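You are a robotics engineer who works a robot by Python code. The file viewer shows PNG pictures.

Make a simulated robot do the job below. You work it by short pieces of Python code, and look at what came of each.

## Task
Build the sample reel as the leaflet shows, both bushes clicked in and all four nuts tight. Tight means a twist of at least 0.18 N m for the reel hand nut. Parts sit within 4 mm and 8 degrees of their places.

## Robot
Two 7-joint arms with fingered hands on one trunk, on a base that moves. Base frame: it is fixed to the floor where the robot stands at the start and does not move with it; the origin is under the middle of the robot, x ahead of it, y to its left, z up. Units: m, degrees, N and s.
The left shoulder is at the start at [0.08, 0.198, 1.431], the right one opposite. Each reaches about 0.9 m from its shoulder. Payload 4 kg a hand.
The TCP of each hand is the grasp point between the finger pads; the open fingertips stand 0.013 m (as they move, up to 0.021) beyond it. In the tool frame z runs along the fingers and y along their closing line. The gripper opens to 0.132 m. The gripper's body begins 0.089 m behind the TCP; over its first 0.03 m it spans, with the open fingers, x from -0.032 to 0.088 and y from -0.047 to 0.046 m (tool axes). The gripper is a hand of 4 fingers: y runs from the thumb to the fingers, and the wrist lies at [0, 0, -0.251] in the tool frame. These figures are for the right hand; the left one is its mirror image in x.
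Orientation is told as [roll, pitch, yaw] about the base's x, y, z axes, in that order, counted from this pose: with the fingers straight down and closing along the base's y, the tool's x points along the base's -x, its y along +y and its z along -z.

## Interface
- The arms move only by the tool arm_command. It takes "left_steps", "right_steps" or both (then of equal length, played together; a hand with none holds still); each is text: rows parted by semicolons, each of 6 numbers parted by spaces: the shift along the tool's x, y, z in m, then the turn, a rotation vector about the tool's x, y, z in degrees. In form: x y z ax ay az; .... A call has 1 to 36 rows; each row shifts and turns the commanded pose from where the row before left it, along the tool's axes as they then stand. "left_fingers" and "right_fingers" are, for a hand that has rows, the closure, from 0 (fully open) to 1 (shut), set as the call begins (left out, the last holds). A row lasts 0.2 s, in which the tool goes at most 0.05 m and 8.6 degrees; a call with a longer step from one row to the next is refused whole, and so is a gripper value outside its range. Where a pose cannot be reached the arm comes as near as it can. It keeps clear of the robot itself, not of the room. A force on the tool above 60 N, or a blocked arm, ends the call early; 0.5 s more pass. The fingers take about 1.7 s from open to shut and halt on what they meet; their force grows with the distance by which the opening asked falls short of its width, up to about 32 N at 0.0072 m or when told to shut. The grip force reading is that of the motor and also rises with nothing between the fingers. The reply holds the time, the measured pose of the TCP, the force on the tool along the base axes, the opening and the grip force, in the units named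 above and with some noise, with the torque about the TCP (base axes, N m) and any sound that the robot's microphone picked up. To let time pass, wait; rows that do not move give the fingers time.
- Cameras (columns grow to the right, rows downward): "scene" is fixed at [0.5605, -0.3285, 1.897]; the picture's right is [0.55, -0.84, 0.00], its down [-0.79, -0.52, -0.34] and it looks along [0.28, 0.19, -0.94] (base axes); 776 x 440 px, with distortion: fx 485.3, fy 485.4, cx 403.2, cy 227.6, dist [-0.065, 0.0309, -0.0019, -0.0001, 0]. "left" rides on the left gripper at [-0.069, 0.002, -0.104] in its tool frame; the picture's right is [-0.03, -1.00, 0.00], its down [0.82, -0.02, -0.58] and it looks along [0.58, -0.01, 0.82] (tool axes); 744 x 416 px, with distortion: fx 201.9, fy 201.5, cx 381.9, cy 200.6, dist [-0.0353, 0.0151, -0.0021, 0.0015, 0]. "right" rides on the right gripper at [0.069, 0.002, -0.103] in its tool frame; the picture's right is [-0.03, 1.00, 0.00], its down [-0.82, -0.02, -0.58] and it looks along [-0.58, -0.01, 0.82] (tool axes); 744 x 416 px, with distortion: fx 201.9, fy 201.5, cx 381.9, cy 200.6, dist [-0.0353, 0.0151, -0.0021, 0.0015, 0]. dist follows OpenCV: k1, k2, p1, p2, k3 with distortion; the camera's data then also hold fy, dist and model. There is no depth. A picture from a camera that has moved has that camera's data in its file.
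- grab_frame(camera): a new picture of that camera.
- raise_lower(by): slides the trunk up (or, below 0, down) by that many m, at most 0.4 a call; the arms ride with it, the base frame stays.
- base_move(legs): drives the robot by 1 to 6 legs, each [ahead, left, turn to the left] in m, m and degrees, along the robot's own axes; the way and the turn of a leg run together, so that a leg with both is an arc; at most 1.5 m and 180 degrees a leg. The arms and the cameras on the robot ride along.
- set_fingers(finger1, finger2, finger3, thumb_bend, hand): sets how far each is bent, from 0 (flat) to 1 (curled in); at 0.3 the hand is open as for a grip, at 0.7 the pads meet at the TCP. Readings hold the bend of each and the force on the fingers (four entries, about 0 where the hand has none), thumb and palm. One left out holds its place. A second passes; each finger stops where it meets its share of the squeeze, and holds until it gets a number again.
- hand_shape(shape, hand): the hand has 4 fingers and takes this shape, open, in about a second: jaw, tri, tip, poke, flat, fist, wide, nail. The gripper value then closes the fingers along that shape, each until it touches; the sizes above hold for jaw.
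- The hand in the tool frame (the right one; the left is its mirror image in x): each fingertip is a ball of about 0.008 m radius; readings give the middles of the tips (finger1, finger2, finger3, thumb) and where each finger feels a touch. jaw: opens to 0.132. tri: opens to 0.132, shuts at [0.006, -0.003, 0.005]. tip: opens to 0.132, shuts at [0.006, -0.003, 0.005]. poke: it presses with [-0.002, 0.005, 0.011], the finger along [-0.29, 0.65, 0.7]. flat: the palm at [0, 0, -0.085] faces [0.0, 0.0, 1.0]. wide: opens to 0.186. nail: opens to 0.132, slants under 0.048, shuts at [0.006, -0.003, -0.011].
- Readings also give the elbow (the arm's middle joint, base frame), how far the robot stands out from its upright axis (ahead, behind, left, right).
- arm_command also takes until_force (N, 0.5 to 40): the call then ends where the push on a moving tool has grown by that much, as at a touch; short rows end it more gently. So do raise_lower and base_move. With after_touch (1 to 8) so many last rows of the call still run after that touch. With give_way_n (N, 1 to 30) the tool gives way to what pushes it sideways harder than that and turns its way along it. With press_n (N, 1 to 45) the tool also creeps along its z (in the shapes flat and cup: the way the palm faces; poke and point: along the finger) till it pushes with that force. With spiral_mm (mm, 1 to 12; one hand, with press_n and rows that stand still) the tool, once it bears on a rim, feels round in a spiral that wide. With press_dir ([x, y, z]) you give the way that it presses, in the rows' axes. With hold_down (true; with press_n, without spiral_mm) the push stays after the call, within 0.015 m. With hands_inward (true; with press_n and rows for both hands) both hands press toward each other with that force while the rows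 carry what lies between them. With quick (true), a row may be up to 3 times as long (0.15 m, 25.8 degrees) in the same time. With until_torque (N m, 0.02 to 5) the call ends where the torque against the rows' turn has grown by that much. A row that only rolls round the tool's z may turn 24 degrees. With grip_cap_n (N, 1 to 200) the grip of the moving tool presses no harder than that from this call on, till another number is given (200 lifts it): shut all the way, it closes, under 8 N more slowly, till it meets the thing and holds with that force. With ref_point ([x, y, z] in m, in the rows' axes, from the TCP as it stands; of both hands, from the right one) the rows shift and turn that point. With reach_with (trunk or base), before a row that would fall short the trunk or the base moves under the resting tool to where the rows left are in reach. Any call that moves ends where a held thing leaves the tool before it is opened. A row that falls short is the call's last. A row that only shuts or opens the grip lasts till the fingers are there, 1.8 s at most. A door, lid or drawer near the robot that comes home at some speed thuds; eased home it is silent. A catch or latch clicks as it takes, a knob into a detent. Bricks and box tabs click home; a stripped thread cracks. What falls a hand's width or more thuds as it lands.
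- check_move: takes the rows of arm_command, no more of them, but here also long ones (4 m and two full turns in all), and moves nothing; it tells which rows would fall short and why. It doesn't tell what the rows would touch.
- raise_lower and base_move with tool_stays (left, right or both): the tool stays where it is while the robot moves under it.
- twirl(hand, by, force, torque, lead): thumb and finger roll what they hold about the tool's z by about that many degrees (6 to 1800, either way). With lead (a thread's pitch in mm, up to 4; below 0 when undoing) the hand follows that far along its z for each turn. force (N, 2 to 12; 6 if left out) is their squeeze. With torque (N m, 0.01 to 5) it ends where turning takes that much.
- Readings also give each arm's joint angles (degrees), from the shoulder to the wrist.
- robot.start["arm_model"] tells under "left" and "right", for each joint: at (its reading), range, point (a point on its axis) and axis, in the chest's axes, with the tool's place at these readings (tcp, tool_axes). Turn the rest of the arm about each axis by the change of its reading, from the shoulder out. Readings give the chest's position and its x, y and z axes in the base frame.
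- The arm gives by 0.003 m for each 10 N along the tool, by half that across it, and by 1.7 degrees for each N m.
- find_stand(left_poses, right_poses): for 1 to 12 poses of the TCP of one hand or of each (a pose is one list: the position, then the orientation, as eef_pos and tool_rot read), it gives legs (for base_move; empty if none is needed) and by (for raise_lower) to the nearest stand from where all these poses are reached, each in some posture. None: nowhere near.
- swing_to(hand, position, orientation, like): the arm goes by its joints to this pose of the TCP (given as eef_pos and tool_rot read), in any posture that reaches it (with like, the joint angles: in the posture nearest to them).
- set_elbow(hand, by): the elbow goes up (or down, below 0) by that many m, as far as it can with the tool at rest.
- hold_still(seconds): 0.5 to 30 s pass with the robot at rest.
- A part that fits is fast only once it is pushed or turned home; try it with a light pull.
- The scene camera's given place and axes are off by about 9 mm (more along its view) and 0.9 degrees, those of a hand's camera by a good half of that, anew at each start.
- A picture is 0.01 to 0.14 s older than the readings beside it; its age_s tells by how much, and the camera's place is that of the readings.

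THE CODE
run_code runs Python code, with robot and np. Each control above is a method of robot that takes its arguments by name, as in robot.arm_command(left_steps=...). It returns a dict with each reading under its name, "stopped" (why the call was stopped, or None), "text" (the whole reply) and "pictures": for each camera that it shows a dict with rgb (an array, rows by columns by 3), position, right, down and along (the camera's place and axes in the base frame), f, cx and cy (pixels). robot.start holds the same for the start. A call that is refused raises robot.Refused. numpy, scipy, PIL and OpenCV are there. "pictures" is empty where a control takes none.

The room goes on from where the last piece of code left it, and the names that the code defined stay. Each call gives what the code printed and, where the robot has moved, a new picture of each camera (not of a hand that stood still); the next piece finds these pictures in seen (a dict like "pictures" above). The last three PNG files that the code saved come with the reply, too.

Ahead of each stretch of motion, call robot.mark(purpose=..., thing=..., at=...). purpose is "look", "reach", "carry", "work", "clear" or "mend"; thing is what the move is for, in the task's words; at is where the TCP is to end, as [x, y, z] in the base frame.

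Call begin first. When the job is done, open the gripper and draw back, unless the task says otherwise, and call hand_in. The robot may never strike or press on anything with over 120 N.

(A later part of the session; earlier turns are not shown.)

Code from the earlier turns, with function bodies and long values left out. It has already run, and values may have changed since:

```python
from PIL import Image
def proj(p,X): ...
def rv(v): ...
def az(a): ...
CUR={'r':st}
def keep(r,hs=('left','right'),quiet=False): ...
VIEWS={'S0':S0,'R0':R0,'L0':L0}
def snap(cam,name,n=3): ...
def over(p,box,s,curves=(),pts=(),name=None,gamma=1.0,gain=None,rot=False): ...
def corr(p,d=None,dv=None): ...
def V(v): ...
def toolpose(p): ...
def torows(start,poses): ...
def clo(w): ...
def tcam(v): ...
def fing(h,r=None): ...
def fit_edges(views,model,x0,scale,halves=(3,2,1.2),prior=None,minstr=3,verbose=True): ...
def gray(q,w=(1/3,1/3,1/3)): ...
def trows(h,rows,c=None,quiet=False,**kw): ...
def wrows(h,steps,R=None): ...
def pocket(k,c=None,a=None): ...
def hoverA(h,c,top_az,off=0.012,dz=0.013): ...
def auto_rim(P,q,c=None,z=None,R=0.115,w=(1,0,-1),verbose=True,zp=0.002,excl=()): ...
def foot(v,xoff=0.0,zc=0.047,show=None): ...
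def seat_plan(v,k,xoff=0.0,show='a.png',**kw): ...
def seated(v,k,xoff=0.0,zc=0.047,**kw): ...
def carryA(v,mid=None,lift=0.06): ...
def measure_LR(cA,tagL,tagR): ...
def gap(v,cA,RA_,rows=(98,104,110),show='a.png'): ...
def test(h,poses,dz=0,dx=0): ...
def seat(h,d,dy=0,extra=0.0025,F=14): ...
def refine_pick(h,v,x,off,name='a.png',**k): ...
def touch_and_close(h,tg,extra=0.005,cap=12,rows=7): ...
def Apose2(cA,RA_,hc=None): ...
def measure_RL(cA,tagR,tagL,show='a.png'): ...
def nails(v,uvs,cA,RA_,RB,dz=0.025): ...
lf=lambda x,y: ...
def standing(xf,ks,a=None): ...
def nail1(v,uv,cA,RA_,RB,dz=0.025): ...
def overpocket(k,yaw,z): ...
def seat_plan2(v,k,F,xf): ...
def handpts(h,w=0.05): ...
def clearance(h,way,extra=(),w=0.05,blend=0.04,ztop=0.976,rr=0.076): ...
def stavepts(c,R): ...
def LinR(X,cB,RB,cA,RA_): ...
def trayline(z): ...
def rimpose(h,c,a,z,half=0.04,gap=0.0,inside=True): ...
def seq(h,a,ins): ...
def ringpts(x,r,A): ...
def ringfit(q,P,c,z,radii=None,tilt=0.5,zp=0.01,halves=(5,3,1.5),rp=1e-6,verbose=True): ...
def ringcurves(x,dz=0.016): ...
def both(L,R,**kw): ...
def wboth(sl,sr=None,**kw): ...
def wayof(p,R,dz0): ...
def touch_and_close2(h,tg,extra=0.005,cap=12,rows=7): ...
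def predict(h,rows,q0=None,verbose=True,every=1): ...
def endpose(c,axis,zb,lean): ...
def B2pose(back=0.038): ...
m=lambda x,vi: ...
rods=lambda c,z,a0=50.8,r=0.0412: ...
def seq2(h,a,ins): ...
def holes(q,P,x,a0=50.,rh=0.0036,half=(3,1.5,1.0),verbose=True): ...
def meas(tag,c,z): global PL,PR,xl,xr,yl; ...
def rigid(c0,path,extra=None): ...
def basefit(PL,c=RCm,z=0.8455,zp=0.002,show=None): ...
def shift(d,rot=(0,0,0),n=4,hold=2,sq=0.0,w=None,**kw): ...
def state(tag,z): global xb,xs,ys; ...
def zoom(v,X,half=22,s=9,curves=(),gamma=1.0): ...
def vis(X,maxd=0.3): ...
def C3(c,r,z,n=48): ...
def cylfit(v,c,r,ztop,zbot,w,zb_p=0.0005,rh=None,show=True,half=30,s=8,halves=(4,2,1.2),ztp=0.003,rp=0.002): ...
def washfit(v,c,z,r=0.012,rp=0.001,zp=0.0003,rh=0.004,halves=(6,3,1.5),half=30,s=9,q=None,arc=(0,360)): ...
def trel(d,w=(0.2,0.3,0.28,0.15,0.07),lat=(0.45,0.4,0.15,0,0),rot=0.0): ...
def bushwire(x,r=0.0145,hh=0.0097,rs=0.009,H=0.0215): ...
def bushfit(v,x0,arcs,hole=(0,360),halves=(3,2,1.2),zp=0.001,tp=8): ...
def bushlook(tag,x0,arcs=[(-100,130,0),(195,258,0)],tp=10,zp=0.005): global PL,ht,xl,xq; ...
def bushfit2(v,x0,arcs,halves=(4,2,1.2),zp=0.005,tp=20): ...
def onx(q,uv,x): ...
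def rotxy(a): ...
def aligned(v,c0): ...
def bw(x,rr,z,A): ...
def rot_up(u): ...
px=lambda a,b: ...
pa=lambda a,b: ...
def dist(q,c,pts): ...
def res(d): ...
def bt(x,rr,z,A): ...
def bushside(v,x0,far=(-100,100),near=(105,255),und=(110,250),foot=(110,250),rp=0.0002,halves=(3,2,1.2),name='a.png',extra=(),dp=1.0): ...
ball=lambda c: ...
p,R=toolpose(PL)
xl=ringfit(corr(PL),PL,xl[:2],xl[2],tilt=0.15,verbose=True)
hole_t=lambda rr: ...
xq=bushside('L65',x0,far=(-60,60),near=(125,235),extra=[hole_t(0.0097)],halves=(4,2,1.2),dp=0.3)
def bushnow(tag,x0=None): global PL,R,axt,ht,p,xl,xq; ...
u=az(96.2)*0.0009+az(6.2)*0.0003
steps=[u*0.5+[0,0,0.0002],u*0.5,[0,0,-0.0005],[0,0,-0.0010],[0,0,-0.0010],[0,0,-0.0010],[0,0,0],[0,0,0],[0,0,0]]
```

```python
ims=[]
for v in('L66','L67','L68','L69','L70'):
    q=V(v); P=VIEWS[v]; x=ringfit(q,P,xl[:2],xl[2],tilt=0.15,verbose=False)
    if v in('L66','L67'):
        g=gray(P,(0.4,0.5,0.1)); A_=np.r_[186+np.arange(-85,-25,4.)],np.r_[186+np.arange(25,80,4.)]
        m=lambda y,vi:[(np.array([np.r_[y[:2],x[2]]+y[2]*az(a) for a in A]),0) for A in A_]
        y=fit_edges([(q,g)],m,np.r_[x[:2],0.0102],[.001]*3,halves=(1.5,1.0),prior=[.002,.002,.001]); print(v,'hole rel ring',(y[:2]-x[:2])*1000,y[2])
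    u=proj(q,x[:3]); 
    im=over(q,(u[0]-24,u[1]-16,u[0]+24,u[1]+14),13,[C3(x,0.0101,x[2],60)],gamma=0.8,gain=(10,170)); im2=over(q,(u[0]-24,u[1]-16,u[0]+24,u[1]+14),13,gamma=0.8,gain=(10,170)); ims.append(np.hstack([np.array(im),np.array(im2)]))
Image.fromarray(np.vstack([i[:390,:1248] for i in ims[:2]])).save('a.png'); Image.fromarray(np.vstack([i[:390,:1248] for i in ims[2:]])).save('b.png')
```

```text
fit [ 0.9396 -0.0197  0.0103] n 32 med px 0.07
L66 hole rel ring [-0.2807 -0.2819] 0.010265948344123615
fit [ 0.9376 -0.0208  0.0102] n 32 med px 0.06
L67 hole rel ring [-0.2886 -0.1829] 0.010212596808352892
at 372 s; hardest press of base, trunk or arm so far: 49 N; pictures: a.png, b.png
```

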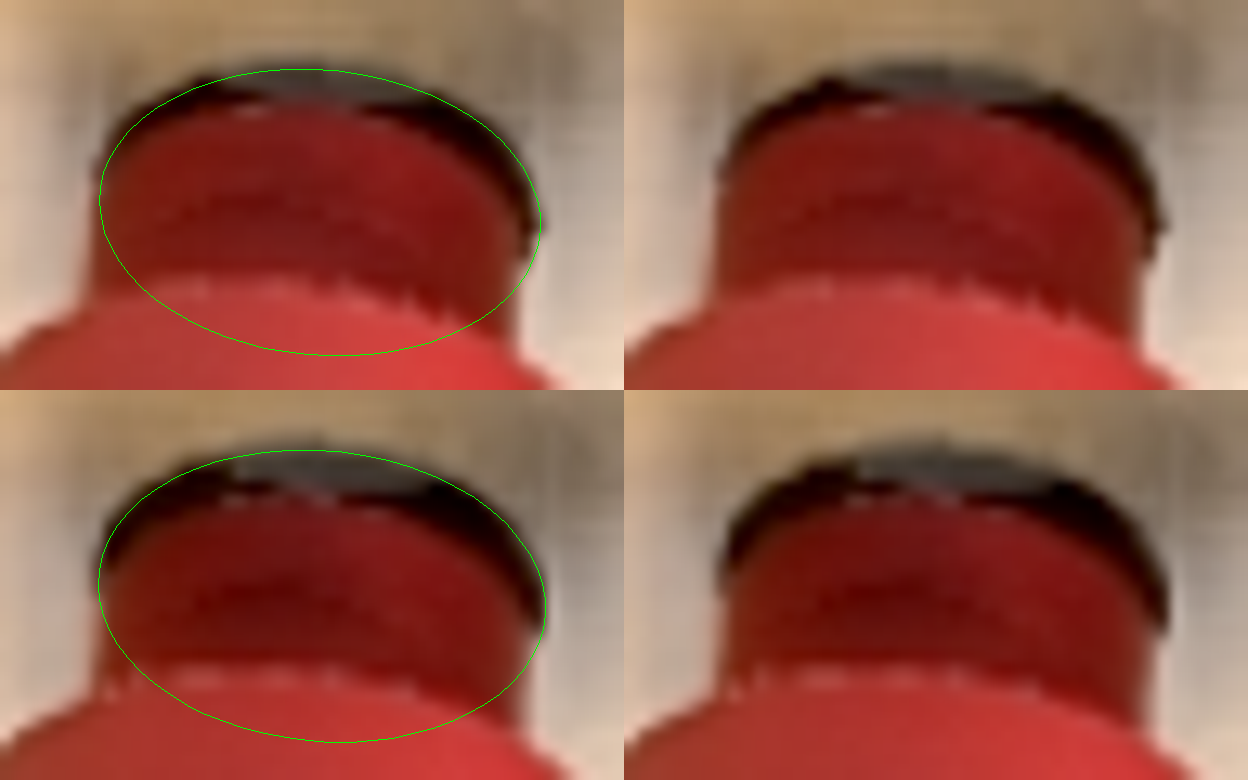

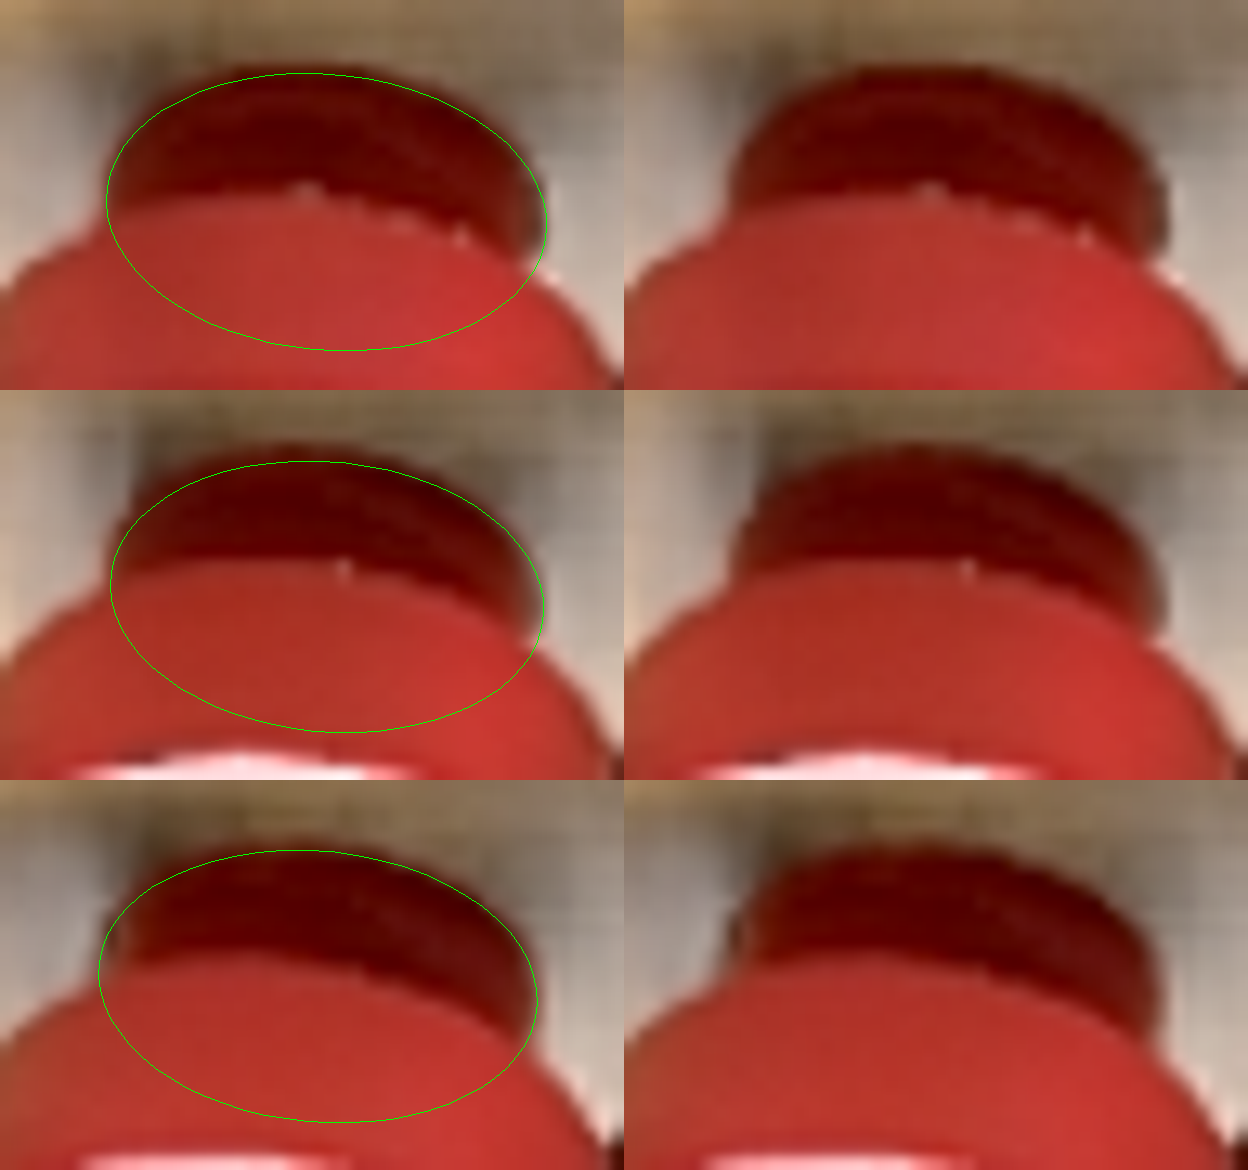

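```python
def about(h,c_w,steps,p,R):
    """rows for world steps (shift, rotvec) of the point c_w that rides with the tool"""
    ct=R.T@(np.array(c_w)-p); c=np.array(c_w,float); Rk=R.copy(); poses=[]
    for s in steps:
        c=c+np.array(s[:3],float); Rk=rv(s[3:6] if len(s)>3 else [0,0,0])@Rk; poses.append((c-Rk@ct,Rk))
    return torows((p,R),poses)
u=az(276.2)*0.0002
steps=[[0,0,0.0015,0,0,0]]+[np.r_[u,0,0,t] for t in(2,2,-2,-2,0)]+[[0,0,0]]*3
r=trows('left',about('left',xl[:3],steps,p,R)); fing('left')
bushnow('L71')
```

```text
t=373.8 stopped: None
  L [0.9498, -0.0123, 0.9835] [2.5, 34.2, -173.6] F [0.7, -0.5, 0.0] M [-0.01, -0.01, 0.0] w 0.0245 g 5.0 q [-24.5, -7.9, 38.6, 93.1, 132.0, 111.2, 75.3] chest z 1.3462
  * left_mean force : [-0.06, -0.09, 0.13]
  * left_touch : [[-0.0191, 0.0207, 0.0067], None, None, [-0.0214, -0.0082, 0.0059]]
  * hardest press of base, trunk or arm so far : 49 N
  * stops so far : 1
  tips [[-0.0174, 0.026, 0.0086], [0.0178, 0.0273, 0.005], [0.0182, -0.0265, 0.0063], [-0.0189, -0.0131, 0.0063]] bend [0.58, 0.58, 0.59, 0.68] ff [5.8, 0.0, 0.1, 0.0, 5.5, 0.0]
fit [ -0.0179   0.0069  -0.0009   4.2024 -26.8636   0.0139   0.0098   0.0099   0.0184   0.0064] n 127 med px 0.09
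world: axis [ 0.1223  0.0446 -0.9915] top rel hole [-0.0048 -0.0014  0.0206] foot [-0.0026 -0.0006  0.0024]
at 374 s; hardest press of base, trunk or arm so far: 49 N; pictures: scene, a.png, b.png
```

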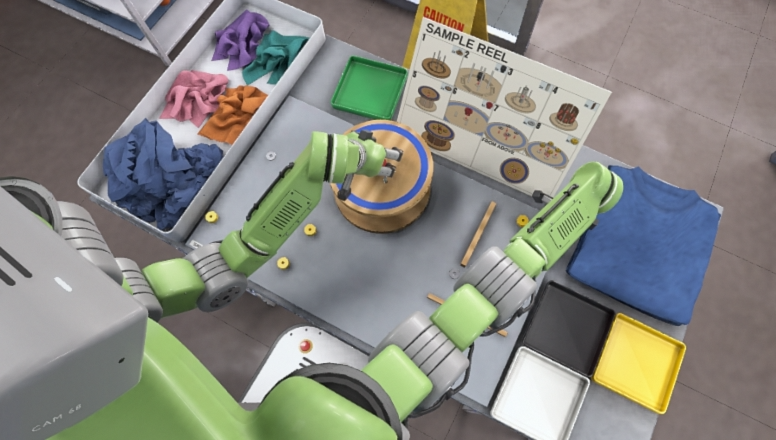

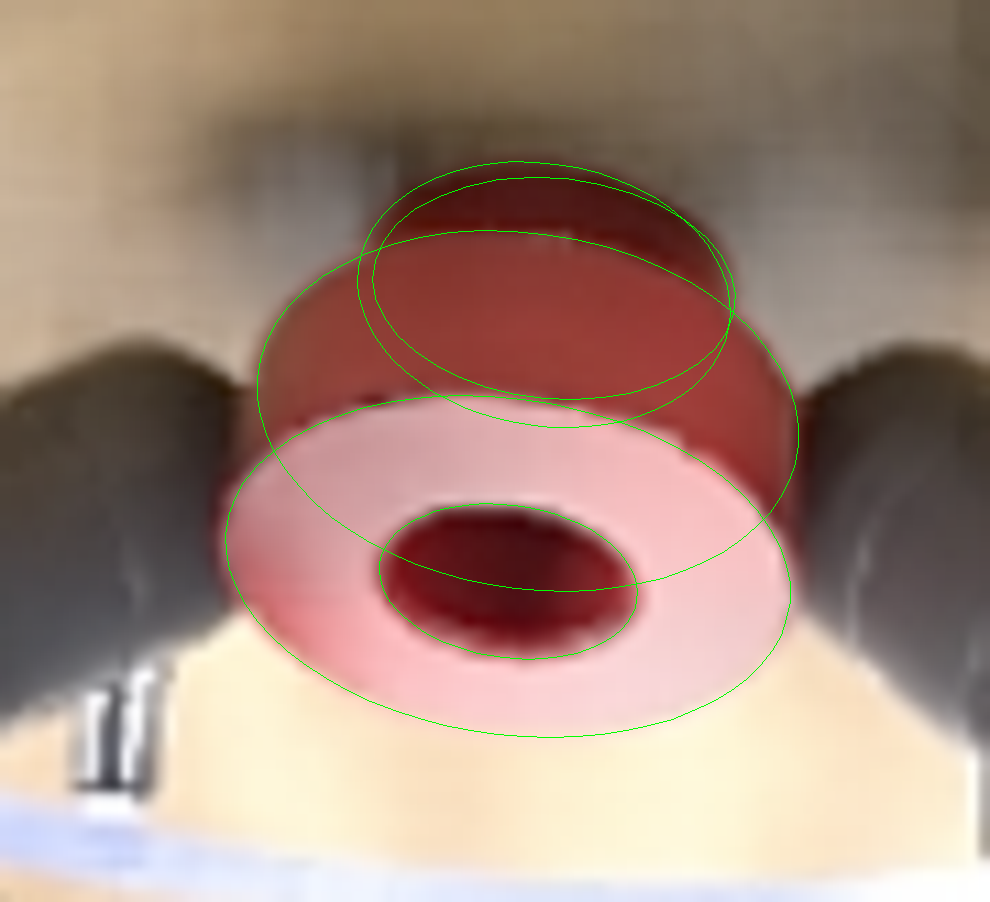

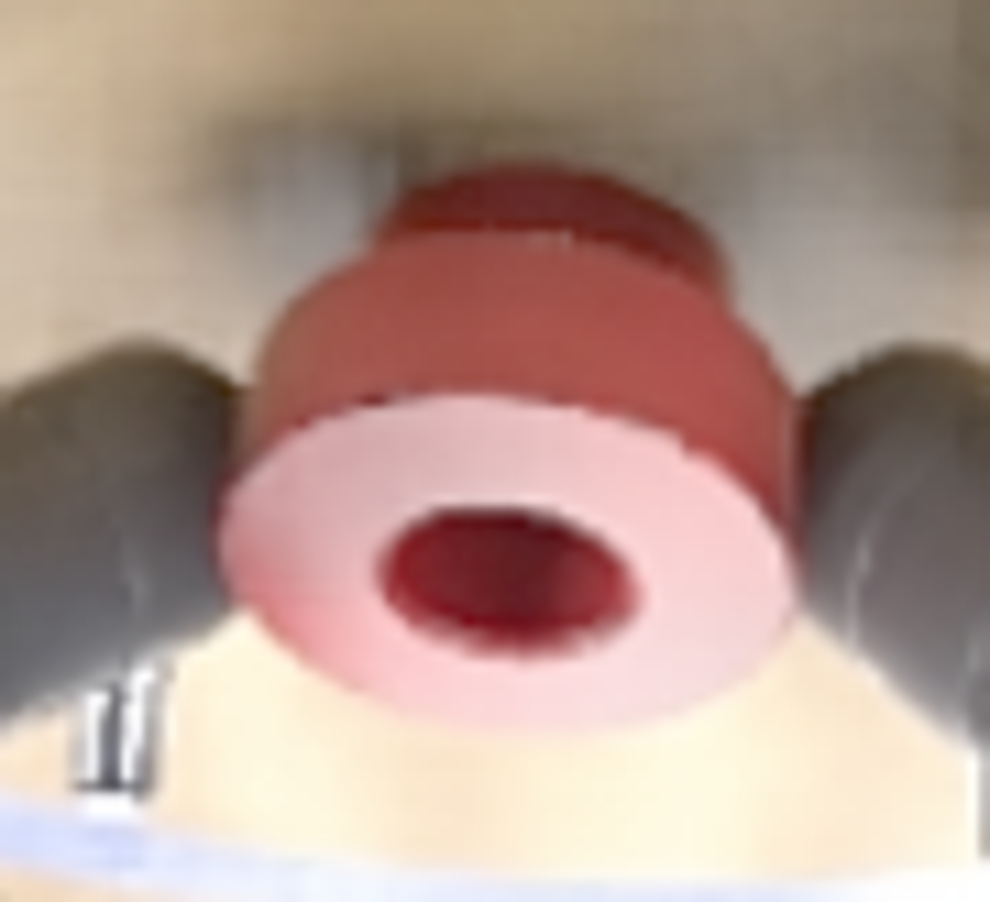

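```python
robot.mark(purpose="work",thing="red bush",at=[0.9515,-0.012,0.977])
u=az(6.2)*0.0018+az(96.2)*0.0004
steps=[u*0.3+[0,0,-0.001],u*0.3+[0,0,-0.0015],u*0.25+[0,0,-0.0015],u*0.15+[0,0,-0.0015],[0,0,-0.001],[0,0,0],[0,0,0],[0,0,0]]
r=trows('left',wrows('left',steps,R),until_force=9); fing('left')
PL=snap('left','L72',5); p,R=toolpose(PL)
xl=ringfit(corr(PL),PL,xl[:2],xl[2],tilt=0.15,verbose=False); ht=R.T@(xl[:3]-p)
xq=bushside('L72',xq,far=(-60,60),near=(125,235),foot=None,halves=(4,2,1.2),dp=0.3); axt=rv([xq[3],xq[4],0])@[0,0,1.0]
print('axis',R@axt,'top rel hole',R@(xq[:3]-ht),'balls',[(R@(np.array(t)-ht)).round(4) for t in r['left_fingertips']])
```

```text
t=375.6 stopped: None
  L [0.9507, -0.0117, 0.9805] [2.5, 34.2, -173.6] F [-1.3, -0.1, 3.4] M [0.01, 0.08, -0.03] w 0.0244 g 8.8 q [-24.3, -7.7, 38.0, 92.8, 132.6, 110.2, 75.8] chest z 1.3456
  * left_mean force : [-0.4, -0.28, 4.55]
  * left_touch : [[-0.0192, 0.0217, 0.0086], None, None, [-0.0224, -0.0101, 0.0087]]
  * hardest press of base, trunk or arm so far : 49 N
  * stops so far : 1
  tips [[-0.0174, 0.026, 0.0086], [0.0178, 0.0273, 0.005], [0.0182, -0.0265, 0.0063], [-0.0189, -0.0131, 0.0063]] bend [0.58, 0.58, 0.59, 0.68] ff [7.0, 0.1, 0.0, 0.0, 10.0, 0.1]
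fit [ -0.018    0.0073  -0.0013   4.2572 -27.9851   0.0139   0.0098   0.0099   0.0184   0.0064] n 109 med px 0.08
axis [ 0.1051  0.0431 -0.9935] top rel hole [-0.004  -0.0011  0.0175] balls [array([ 0.0037, -0.0195,  0.0103]), array([ 0.0307, -0.0176,  0.0331]), array([0.0271, 0.036 , 0.0303]), array([-0.0022,  0.0192,  0.0099])]
at 376 s; hardest press of base, trunk or arm so far: 49 N; pictures: scene, left, a.png
```

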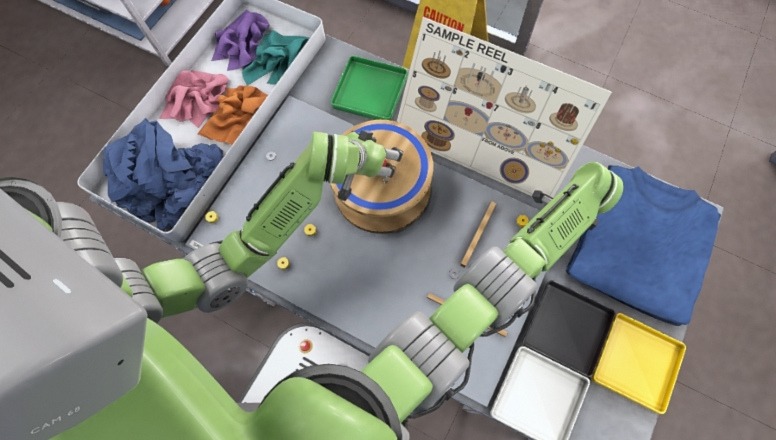

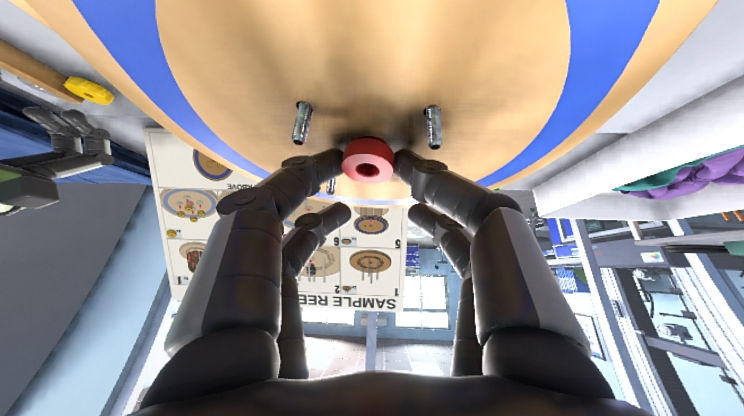

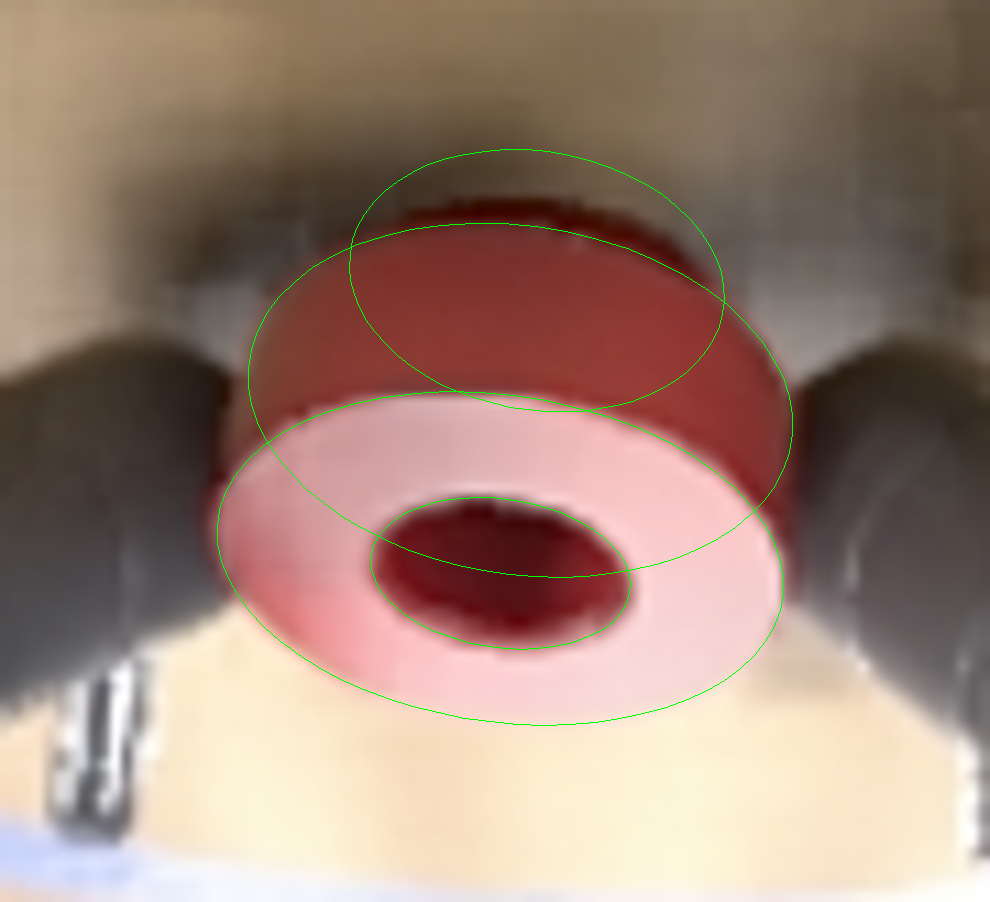

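```python
r=trows('left',wrows('left',[[0,0,0.0015],[0,0,0.001],[0,0,0.002],[0,0,0.003],[0,0,0.002],[0,0,0]],R),c=clo(0.040)); assert not r['stopped']
PL=snap('left','L73',5); p,R=toolpose(PL)
xl=ringfit(corr(PL),PL,xl[:2],xl[2],tilt=0.15,verbose=False); ht=R.T@(xl[:3]-p)
x0=xq.copy(); x0[:3]=ht+R.T@[-0.0015,0,0.0135]; x0[3:5]=rotxy(R.T@[0,0,-1.0])
qt=tcam('L73'); u=proj(qt,x0[:3]); over(qt,(u[0]-45,u[1]-52,u[0]+45,u[1]+30),11,bushwire(x0,r=0.014),name='a.png',gamma=0.7)
```

```text
t=377.3 stopped: None
  L [0.9513, -0.0126, 0.9873] [2.5, 34.2, -173.6] F [0.3, -0.4, -0.4] M [0.02, 0.03, 0.0] w 0.0413 g 0.1 q [-24.4, -7.4, 38.9, 92.7, 131.7, 111.9, 74.8] chest z 1.3457
  * hardest press of base, trunk or arm so far : 49 N
  * stops so far : 1
  tips [[-0.0176, 0.0275, 0.0068], [0.0186, 0.0294, 0.0053], [0.0183, -0.0287, 0.0061], [-0.0188, -0.0281, 0.0051]] bend [0.58, 0.57, 0.57, 0.57] ff [0.0, 0.0, 0.0, 0.0, 0.1, 0.0]
at 377 s; hardest press of base, trunk or arm so far: 49 N; pictures: scene, left, a.png
```

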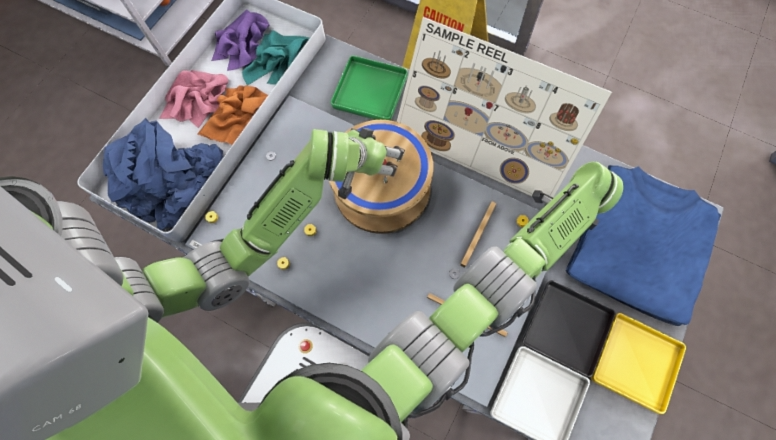

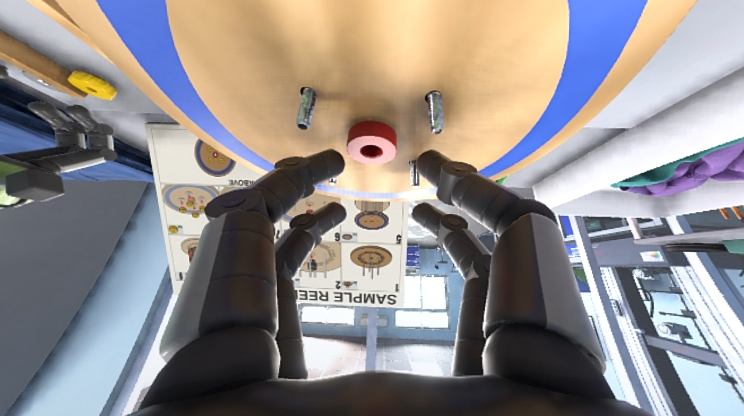

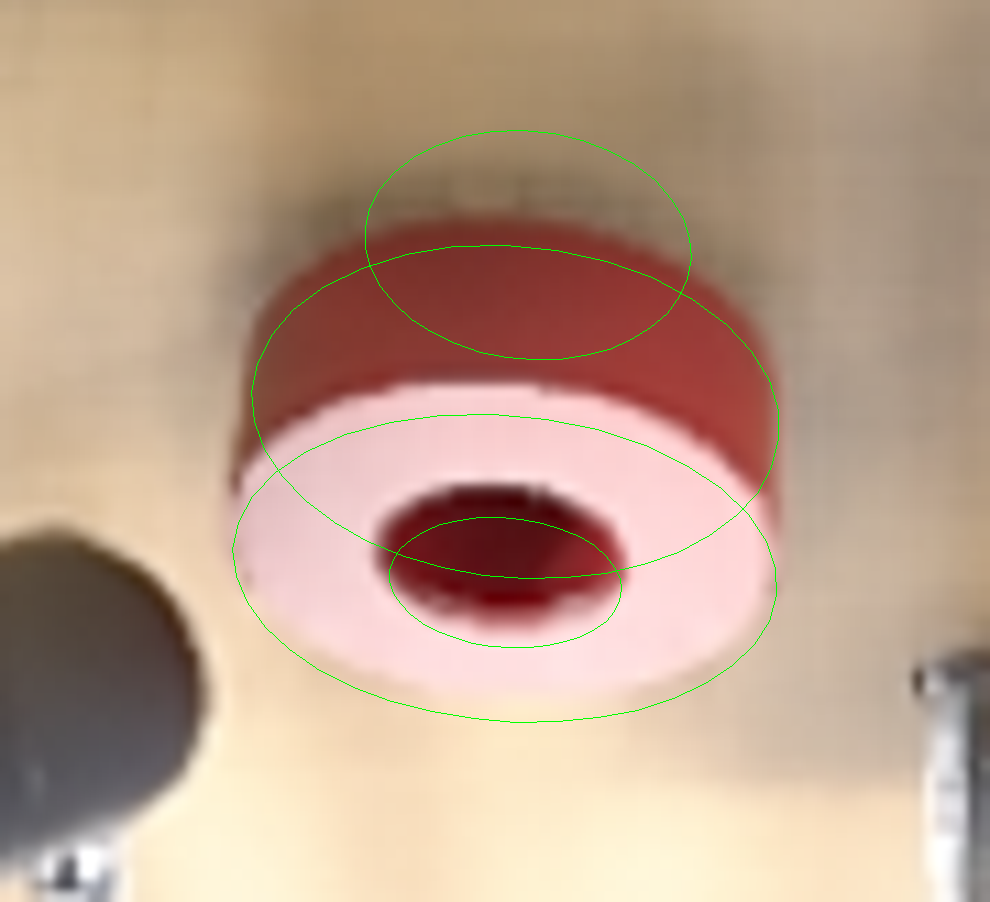

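```python
def seatfit(v,h0=0.0125):
    q=V(v); P=VIEWS[v]; x=ringfit(q,P,xl[:2],xl[2],tilt=0.15,verbose=False); c=x[:3]+[-0.0003,-0.0002,0]; a0=np.degrees(np.arctan2(*(q['position'][:2]-c[:2])[::-1]))
    def m(y,vi):
        f=lambda rr,z,A:np.array([c+[y[0],y[1],z]+rr*az(a0+a) for a in A])
        return [[(f(y[3],y[2],np.arange(100,261,6.)),0),(f(y[3],y[2]-y[4],np.arange(-75,76,6.)),0)],[(f(y[5],y[2],np.arange(0,360,10.)),0)],[(f(y[3],y[2],np.arange(-75,76,6.)),0)]][vi]
    y=fit_edges([(q,gray(P,(1,-1,0))),(q,gray(P,(1,0,0))),(q,gray(P,(1,0.5,0.5)))],m,[0,0,h0,0.014,0.0098,0.0063],[.001]*6,halves=(4,2,1.2),prior=[.0003,.0003,.01,.001,.001,.001],minstr=1.5)
    zoom(v,c+[0,0,0.008],40,11,[k for vi in range(3) for k,s in m(y,vi)],gamma=0.7).save('a.png'); return y
y=seatfit('L73',0.0108); print('top',y[2],'gap',y[2]-y[4]); print(CUR['r'].get('heard'))
```

```text
fit [-0.     -0.0001  0.0112  0.0144  0.0097  0.0065] n 121 med px 0.13
top 0.011156621375593197 gap 0.0014979391609294176
None
at 377 s; hardest press of base, trunk or arm so far: 49 N; pictures: a.png
```

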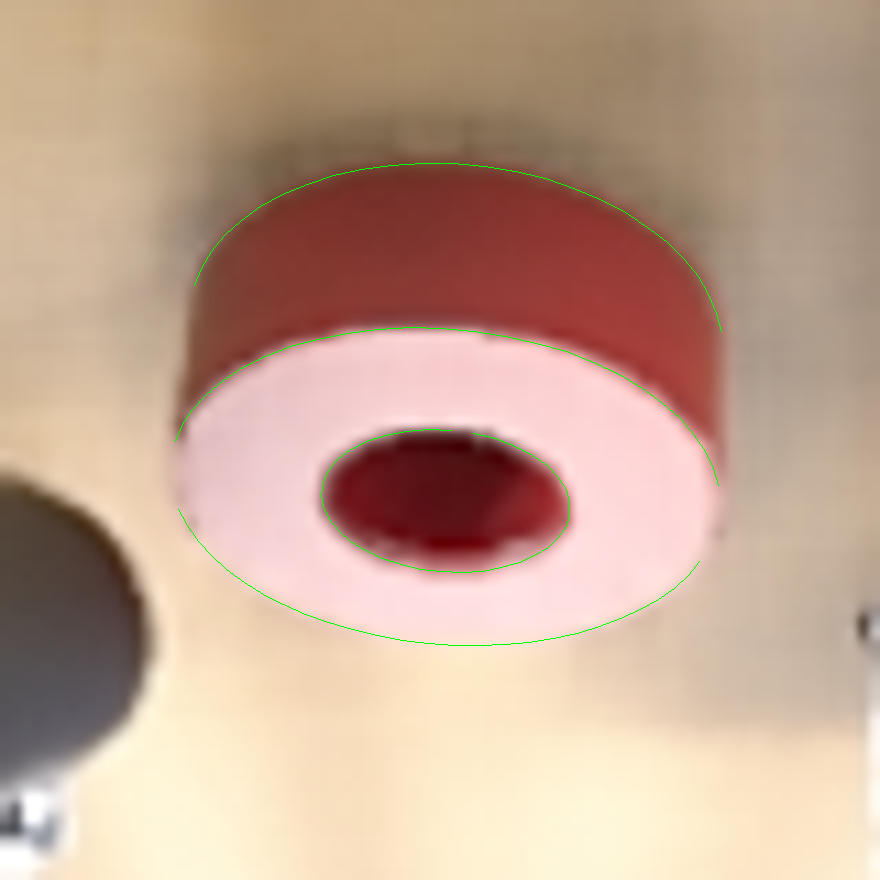

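```python
cur=R@(np.array([-0.018,0,0.0055])-ht); print('pair rel hole',cur)
d=np.array([-0.002,0,0.0245])-cur; print(d)
robot.mark(purpose="work",thing="red bush",at=[round(float(v),4) for v in p+d-[0,0,0.006]])
r=trows('left',wrows('left',[d*0.6,d*0.4],R),c=clo(0.030),quiet=True); assert not r['stopped']
r=trows('left',wrows('left',[[0,0,0],[0,0,0]]+[[0,0,-0.002]]*8+[[0,0,0]],R),c=clo(0.003),until_force=14)
print(r.get('heard'))
PL=snap('left','L74',5); p,R=toolpose(PL); u=proj(corr(PL),xl[:3]+[0,0,0.008]); over(corr(PL),(u[0]-45,u[1]-45,u[0]+45,u[1]+40),10,name='a.png',gamma=0.7)
```

```text
pair rel hole [0.0001 0.0055 0.0191]
[-0.0021 -0.0055  0.0054]
t=381.4 stopped: stopped in row 10 (left hand): the force on the tool changed by as much as was asked; the commanded pose now lies on the row's line, as far along as the tool got
  L [0.949, -0.0174, 0.9903] [2.4, 34.2, -173.5] F [0.0, -0.5, 3.7] M [0.03, 0.04, -0.02] w 0.0029 g 0.1 q [-25.2, -7.2, 39.1, 92.6, 130.8, 112.6, 74.9] chest z 1.3455
  * left_touch : [None, None, None, [-0.0239, -0.0112, 0.014]]
  * heard : snap
  * hardest press of base, trunk or arm so far : 49 N
  * stops so far : 1
  * stopped in row 10 (left hand) : the force on the tool changed by as much as was asked; the commanded pose now lies on the row's line, as far along as the tool got
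  tips [[-0.0181, 0.0104, 0.0045], [0.0187, 0.0088, 0.0046], [0.0178, -0.0093, 0.0048], [-0.0192, -0.009, 0.0052]] bend [0.69, 0.69, 0.69, 0.69] ff [0.0, 0.0, 0.0, 0.1, 3.9, 0.1]
snap
at 381 s; hardest press of base, trunk or arm so far: 49 N; pictures: scene, left, a.png
```

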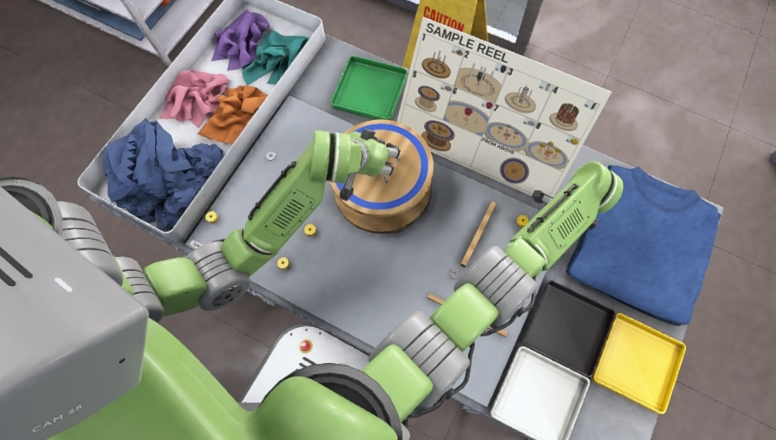

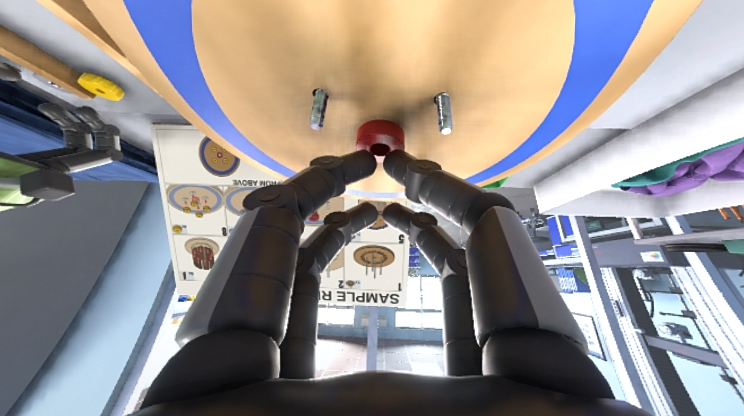

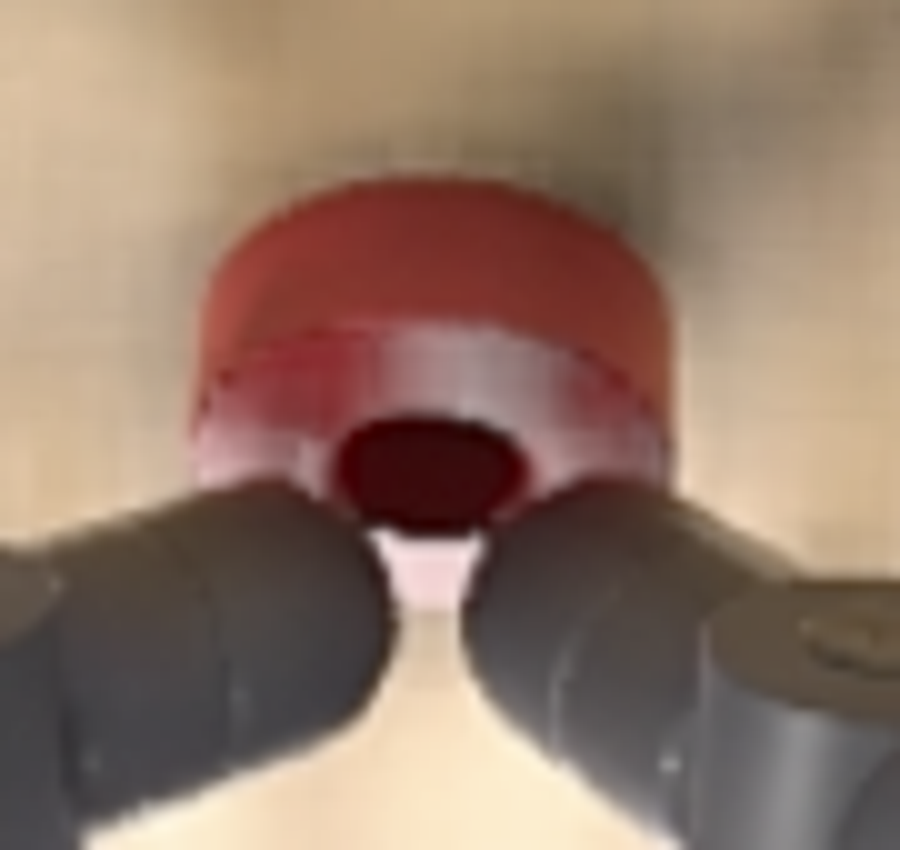

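```python
robot.mark(purpose="clear",thing="red bush",at=[0.949,-0.0174,0.995])
r=keep(robot.hand_shape(shape='nail',hand='left'),hs=('left',)); fing('left')
PL=snap('left','L75',5); y=seatfit('L75',0.0098); print('top',y[2],'gap',y[2]-y[4])
print(CUR['r']['right_eef_pos'],CUR['r']['right_tool_rot'])
PR=snap('right','R73',5); p,R=toolpose(PR); q=corr(PR)
x,im=washfit('R73',p+R@[0.017,-0.0008,0.0045],(p+R@[0.017,-0.0008,0.0045])[2],zp=0.005,rp=0.0001); im.save('b.png'); print(R.T@(x[:3]-p))
```

```text
t=382.3 stopped: None
  L [0.9487, -0.0175, 0.9876] [2.5, 34.2, -173.6] F [-0.4, -0.5, -0.1] M [0.01, 0.03, 0.01] w 0.1247 g 0.0 q [-25.2, -7.4, 38.8, 92.8, 131.1, 112.1, 75.2] chest z 1.3456
  * hardest press of base, trunk or arm so far : 49 N
  * stops so far : 1
  tips [[-0.0178, 0.071, 0.0072], [0.0181, 0.0707, 0.0071], [0.0187, -0.0729, 0.0059], [-0.0189, -0.0709, 0.0071]] bend [0.32, 0.32, 0.31, 0.32] ff [0.0, 0.0, 0.1, 0.0, 0.1, 0.0]
fit [ 0.     -0.      0.0098  0.0144  0.0095  0.0065] n 120 med px 0.11
top 0.009809807360425749 gap 0.0003056777649625853
[1.0612, -0.4197, 0.8404] [0.1, -0.1, -84.9]
fit [ 1.0592 -0.4047  0.8346  0.012   0.0039] n 75 med px 0.15
[ 0.0159 -0.0006  0.0069]
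at 382 s; hardest press of base, trunk or arm so far: 49 N; pictures: scene, left, a.png, b.png
```

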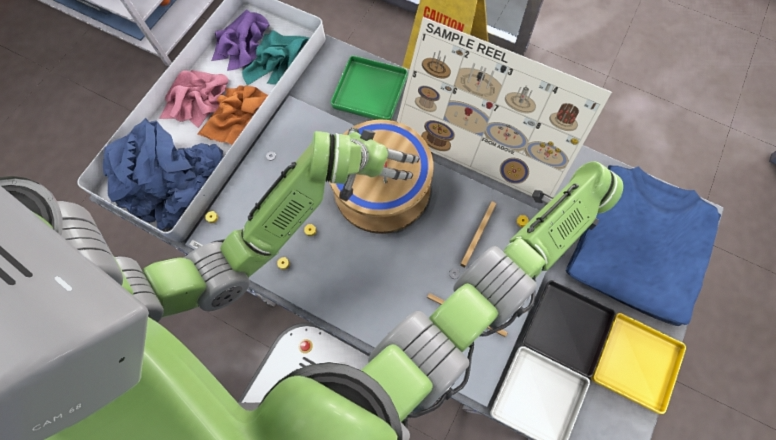

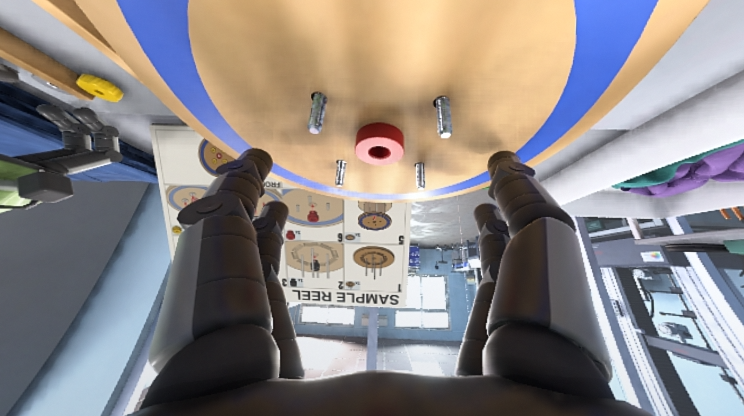

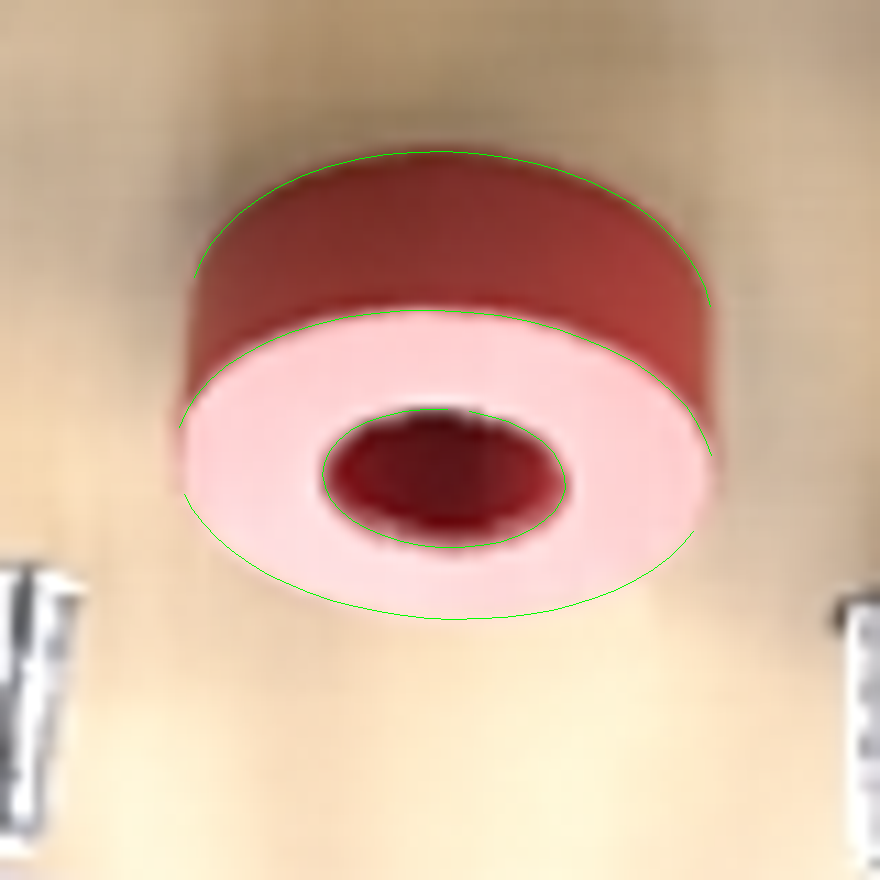

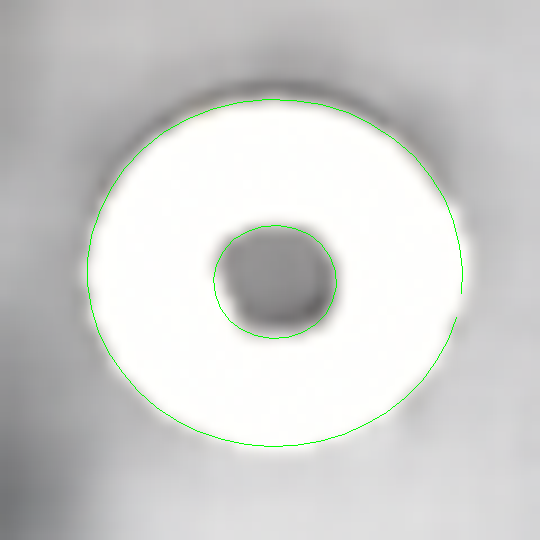

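```python
robot.mark(purpose="reach",thing="washer",at=[1.061,-0.421,0.829])
r=trows('right',[np.array([-0.001,-0.0005,0.003,0,0,0]),np.array([-0.0005,-0.0002,0.003,0,0,0]),np.array([0,0,0.001,0,0,0]),np.zeros(6),np.zeros(6)],press_n=3); fing('right'); print(r['text'][-250:])
PR=snap('right','R74',5); p,R=toolpose(PR)
x,im=washfit('R74',x[:3],x[2],zp=0.005,rp=0.0001,half=45,s=9); im.save('b.png'); print(R.T@(x[:3]-p))
```

```text
t=383.7 stopped: None
  R [1.0607, -0.422, 0.8302] [0.1, 0.0, -85.0] F [-0.1, -0.9, 3.2] M [-0.05, -0.04, 0.01] w 0.0341 g 0.0 q [18.2, 49.8, 8.7, 19.6, 27.7, -93.1, 9.5] chest z 1.3458
  * right_mean force : [-0.7, -0.36, 2.41]
  * right_touch : [[0.0197, 0.02, -0.003], [-0.0144, 0.02, -0.0023], [-0.0157, -0.0197, -0.0035], None]
  * hardest press of base, trunk or arm so far : 49 N
  * stops so far : 1
  tips [[0.0176, 0.0239, -0.0112], [-0.018, 0.0255, -0.0108], [-0.0183, -0.0247, -0.0113], [0.019, -0.0248, -0.0104]] bend [0.65, 0.64, 0.64, 0.48] ff [0.4, 1.0, 1.0, 0.1, 0.0, 0.0]
.0986, 5.4]
stands out: [0.709, 0.275, 0.287, 0.435]
chest position: [0.3988, -0.0978, 1.3458]
chest axes: [[0.9962, 0.0868, -0.0022], [-0.0868, 0.9962, 0.0007], [0.0023, -0.0005, 1.0]]
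hardest press of base, trunk or arm so far: 49 N
stops so far: 1
fit [ 1.0597 -0.4042  0.8355  0.012   0.0041] n 75 med px 0.12
[ 0.0179  0.0004 -0.0043]
at 384 s; hardest press of base, trunk or arm so far: 49 N; pictures: scene, right, left, b.png
```

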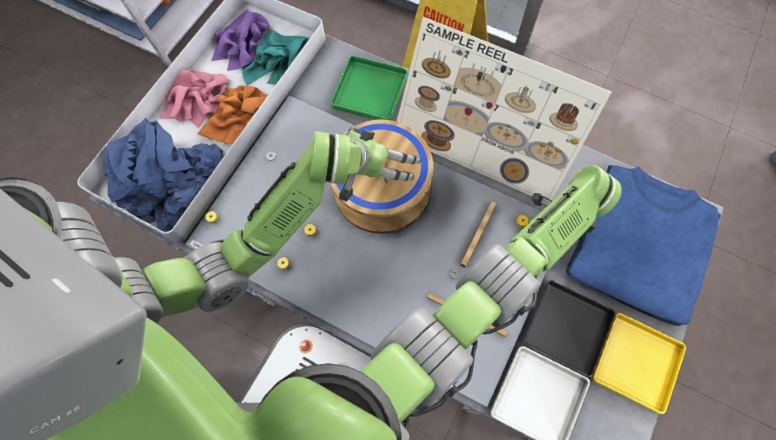

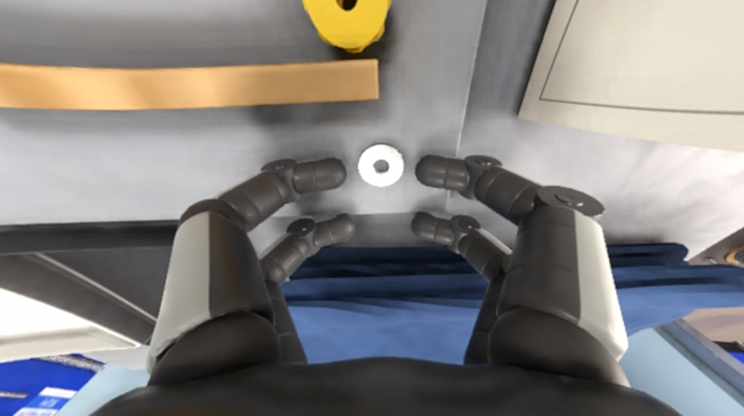

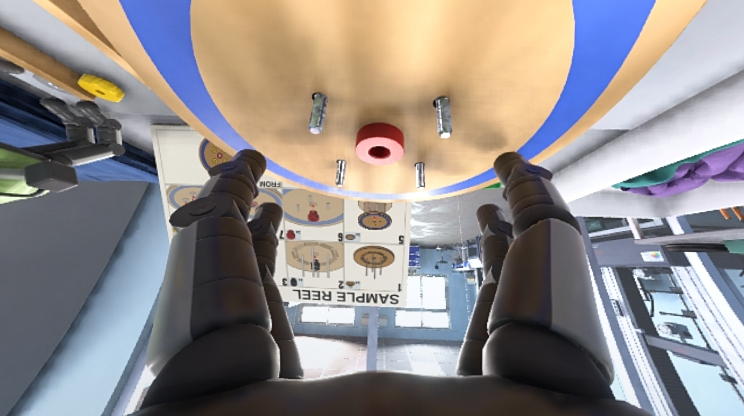

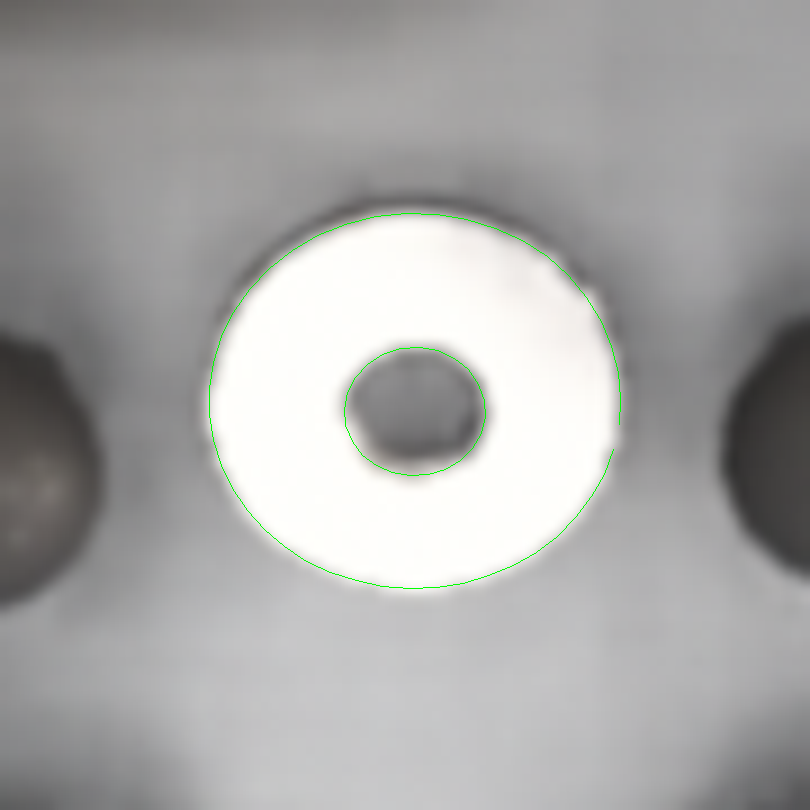

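```python
r=trows('right',[np.zeros(6)],c=1.0,press_n=3,grip_cap_n=5); assert not r['stopped']
PR=snap('right','R75',3); over(corr(PR),(300,110,460,260),6,name='a.png')
```

```text
t=384.4 stopped: None
  R [1.0605, -0.4219, 0.8297] [0.1, -0.1, -84.8] F [-0.3, -0.3, 3.8] M [0.04, 0.05, 0.02] w 0.0245 g 0.0 q [18.2, 49.8, 8.7, 19.6, 27.8, -93.1, 9.4] chest z 1.3458
  * right_touch : [[0.0186, 0.0131, -0.004], [-0.0149, 0.0132, -0.003], None, [0.0181, -0.0204, -0.0028]]
  * hardest press of base, trunk or arm so far : 49 N
  * stops so far : 1
  tips [[0.0186, 0.0174, -0.0115], [-0.0184, 0.0185, -0.0116], [-0.0185, -0.018, -0.0116], [0.0182, -0.0196, -0.0113]] bend [0.7, 0.7, 0.69, 0.53] ff [0.4, 0.5, 0.1, 0.1, 1.5, 0.1]
at 384 s; hardest press of base, trunk or arm so far: 49 N; pictures: scene, right, a.png
```

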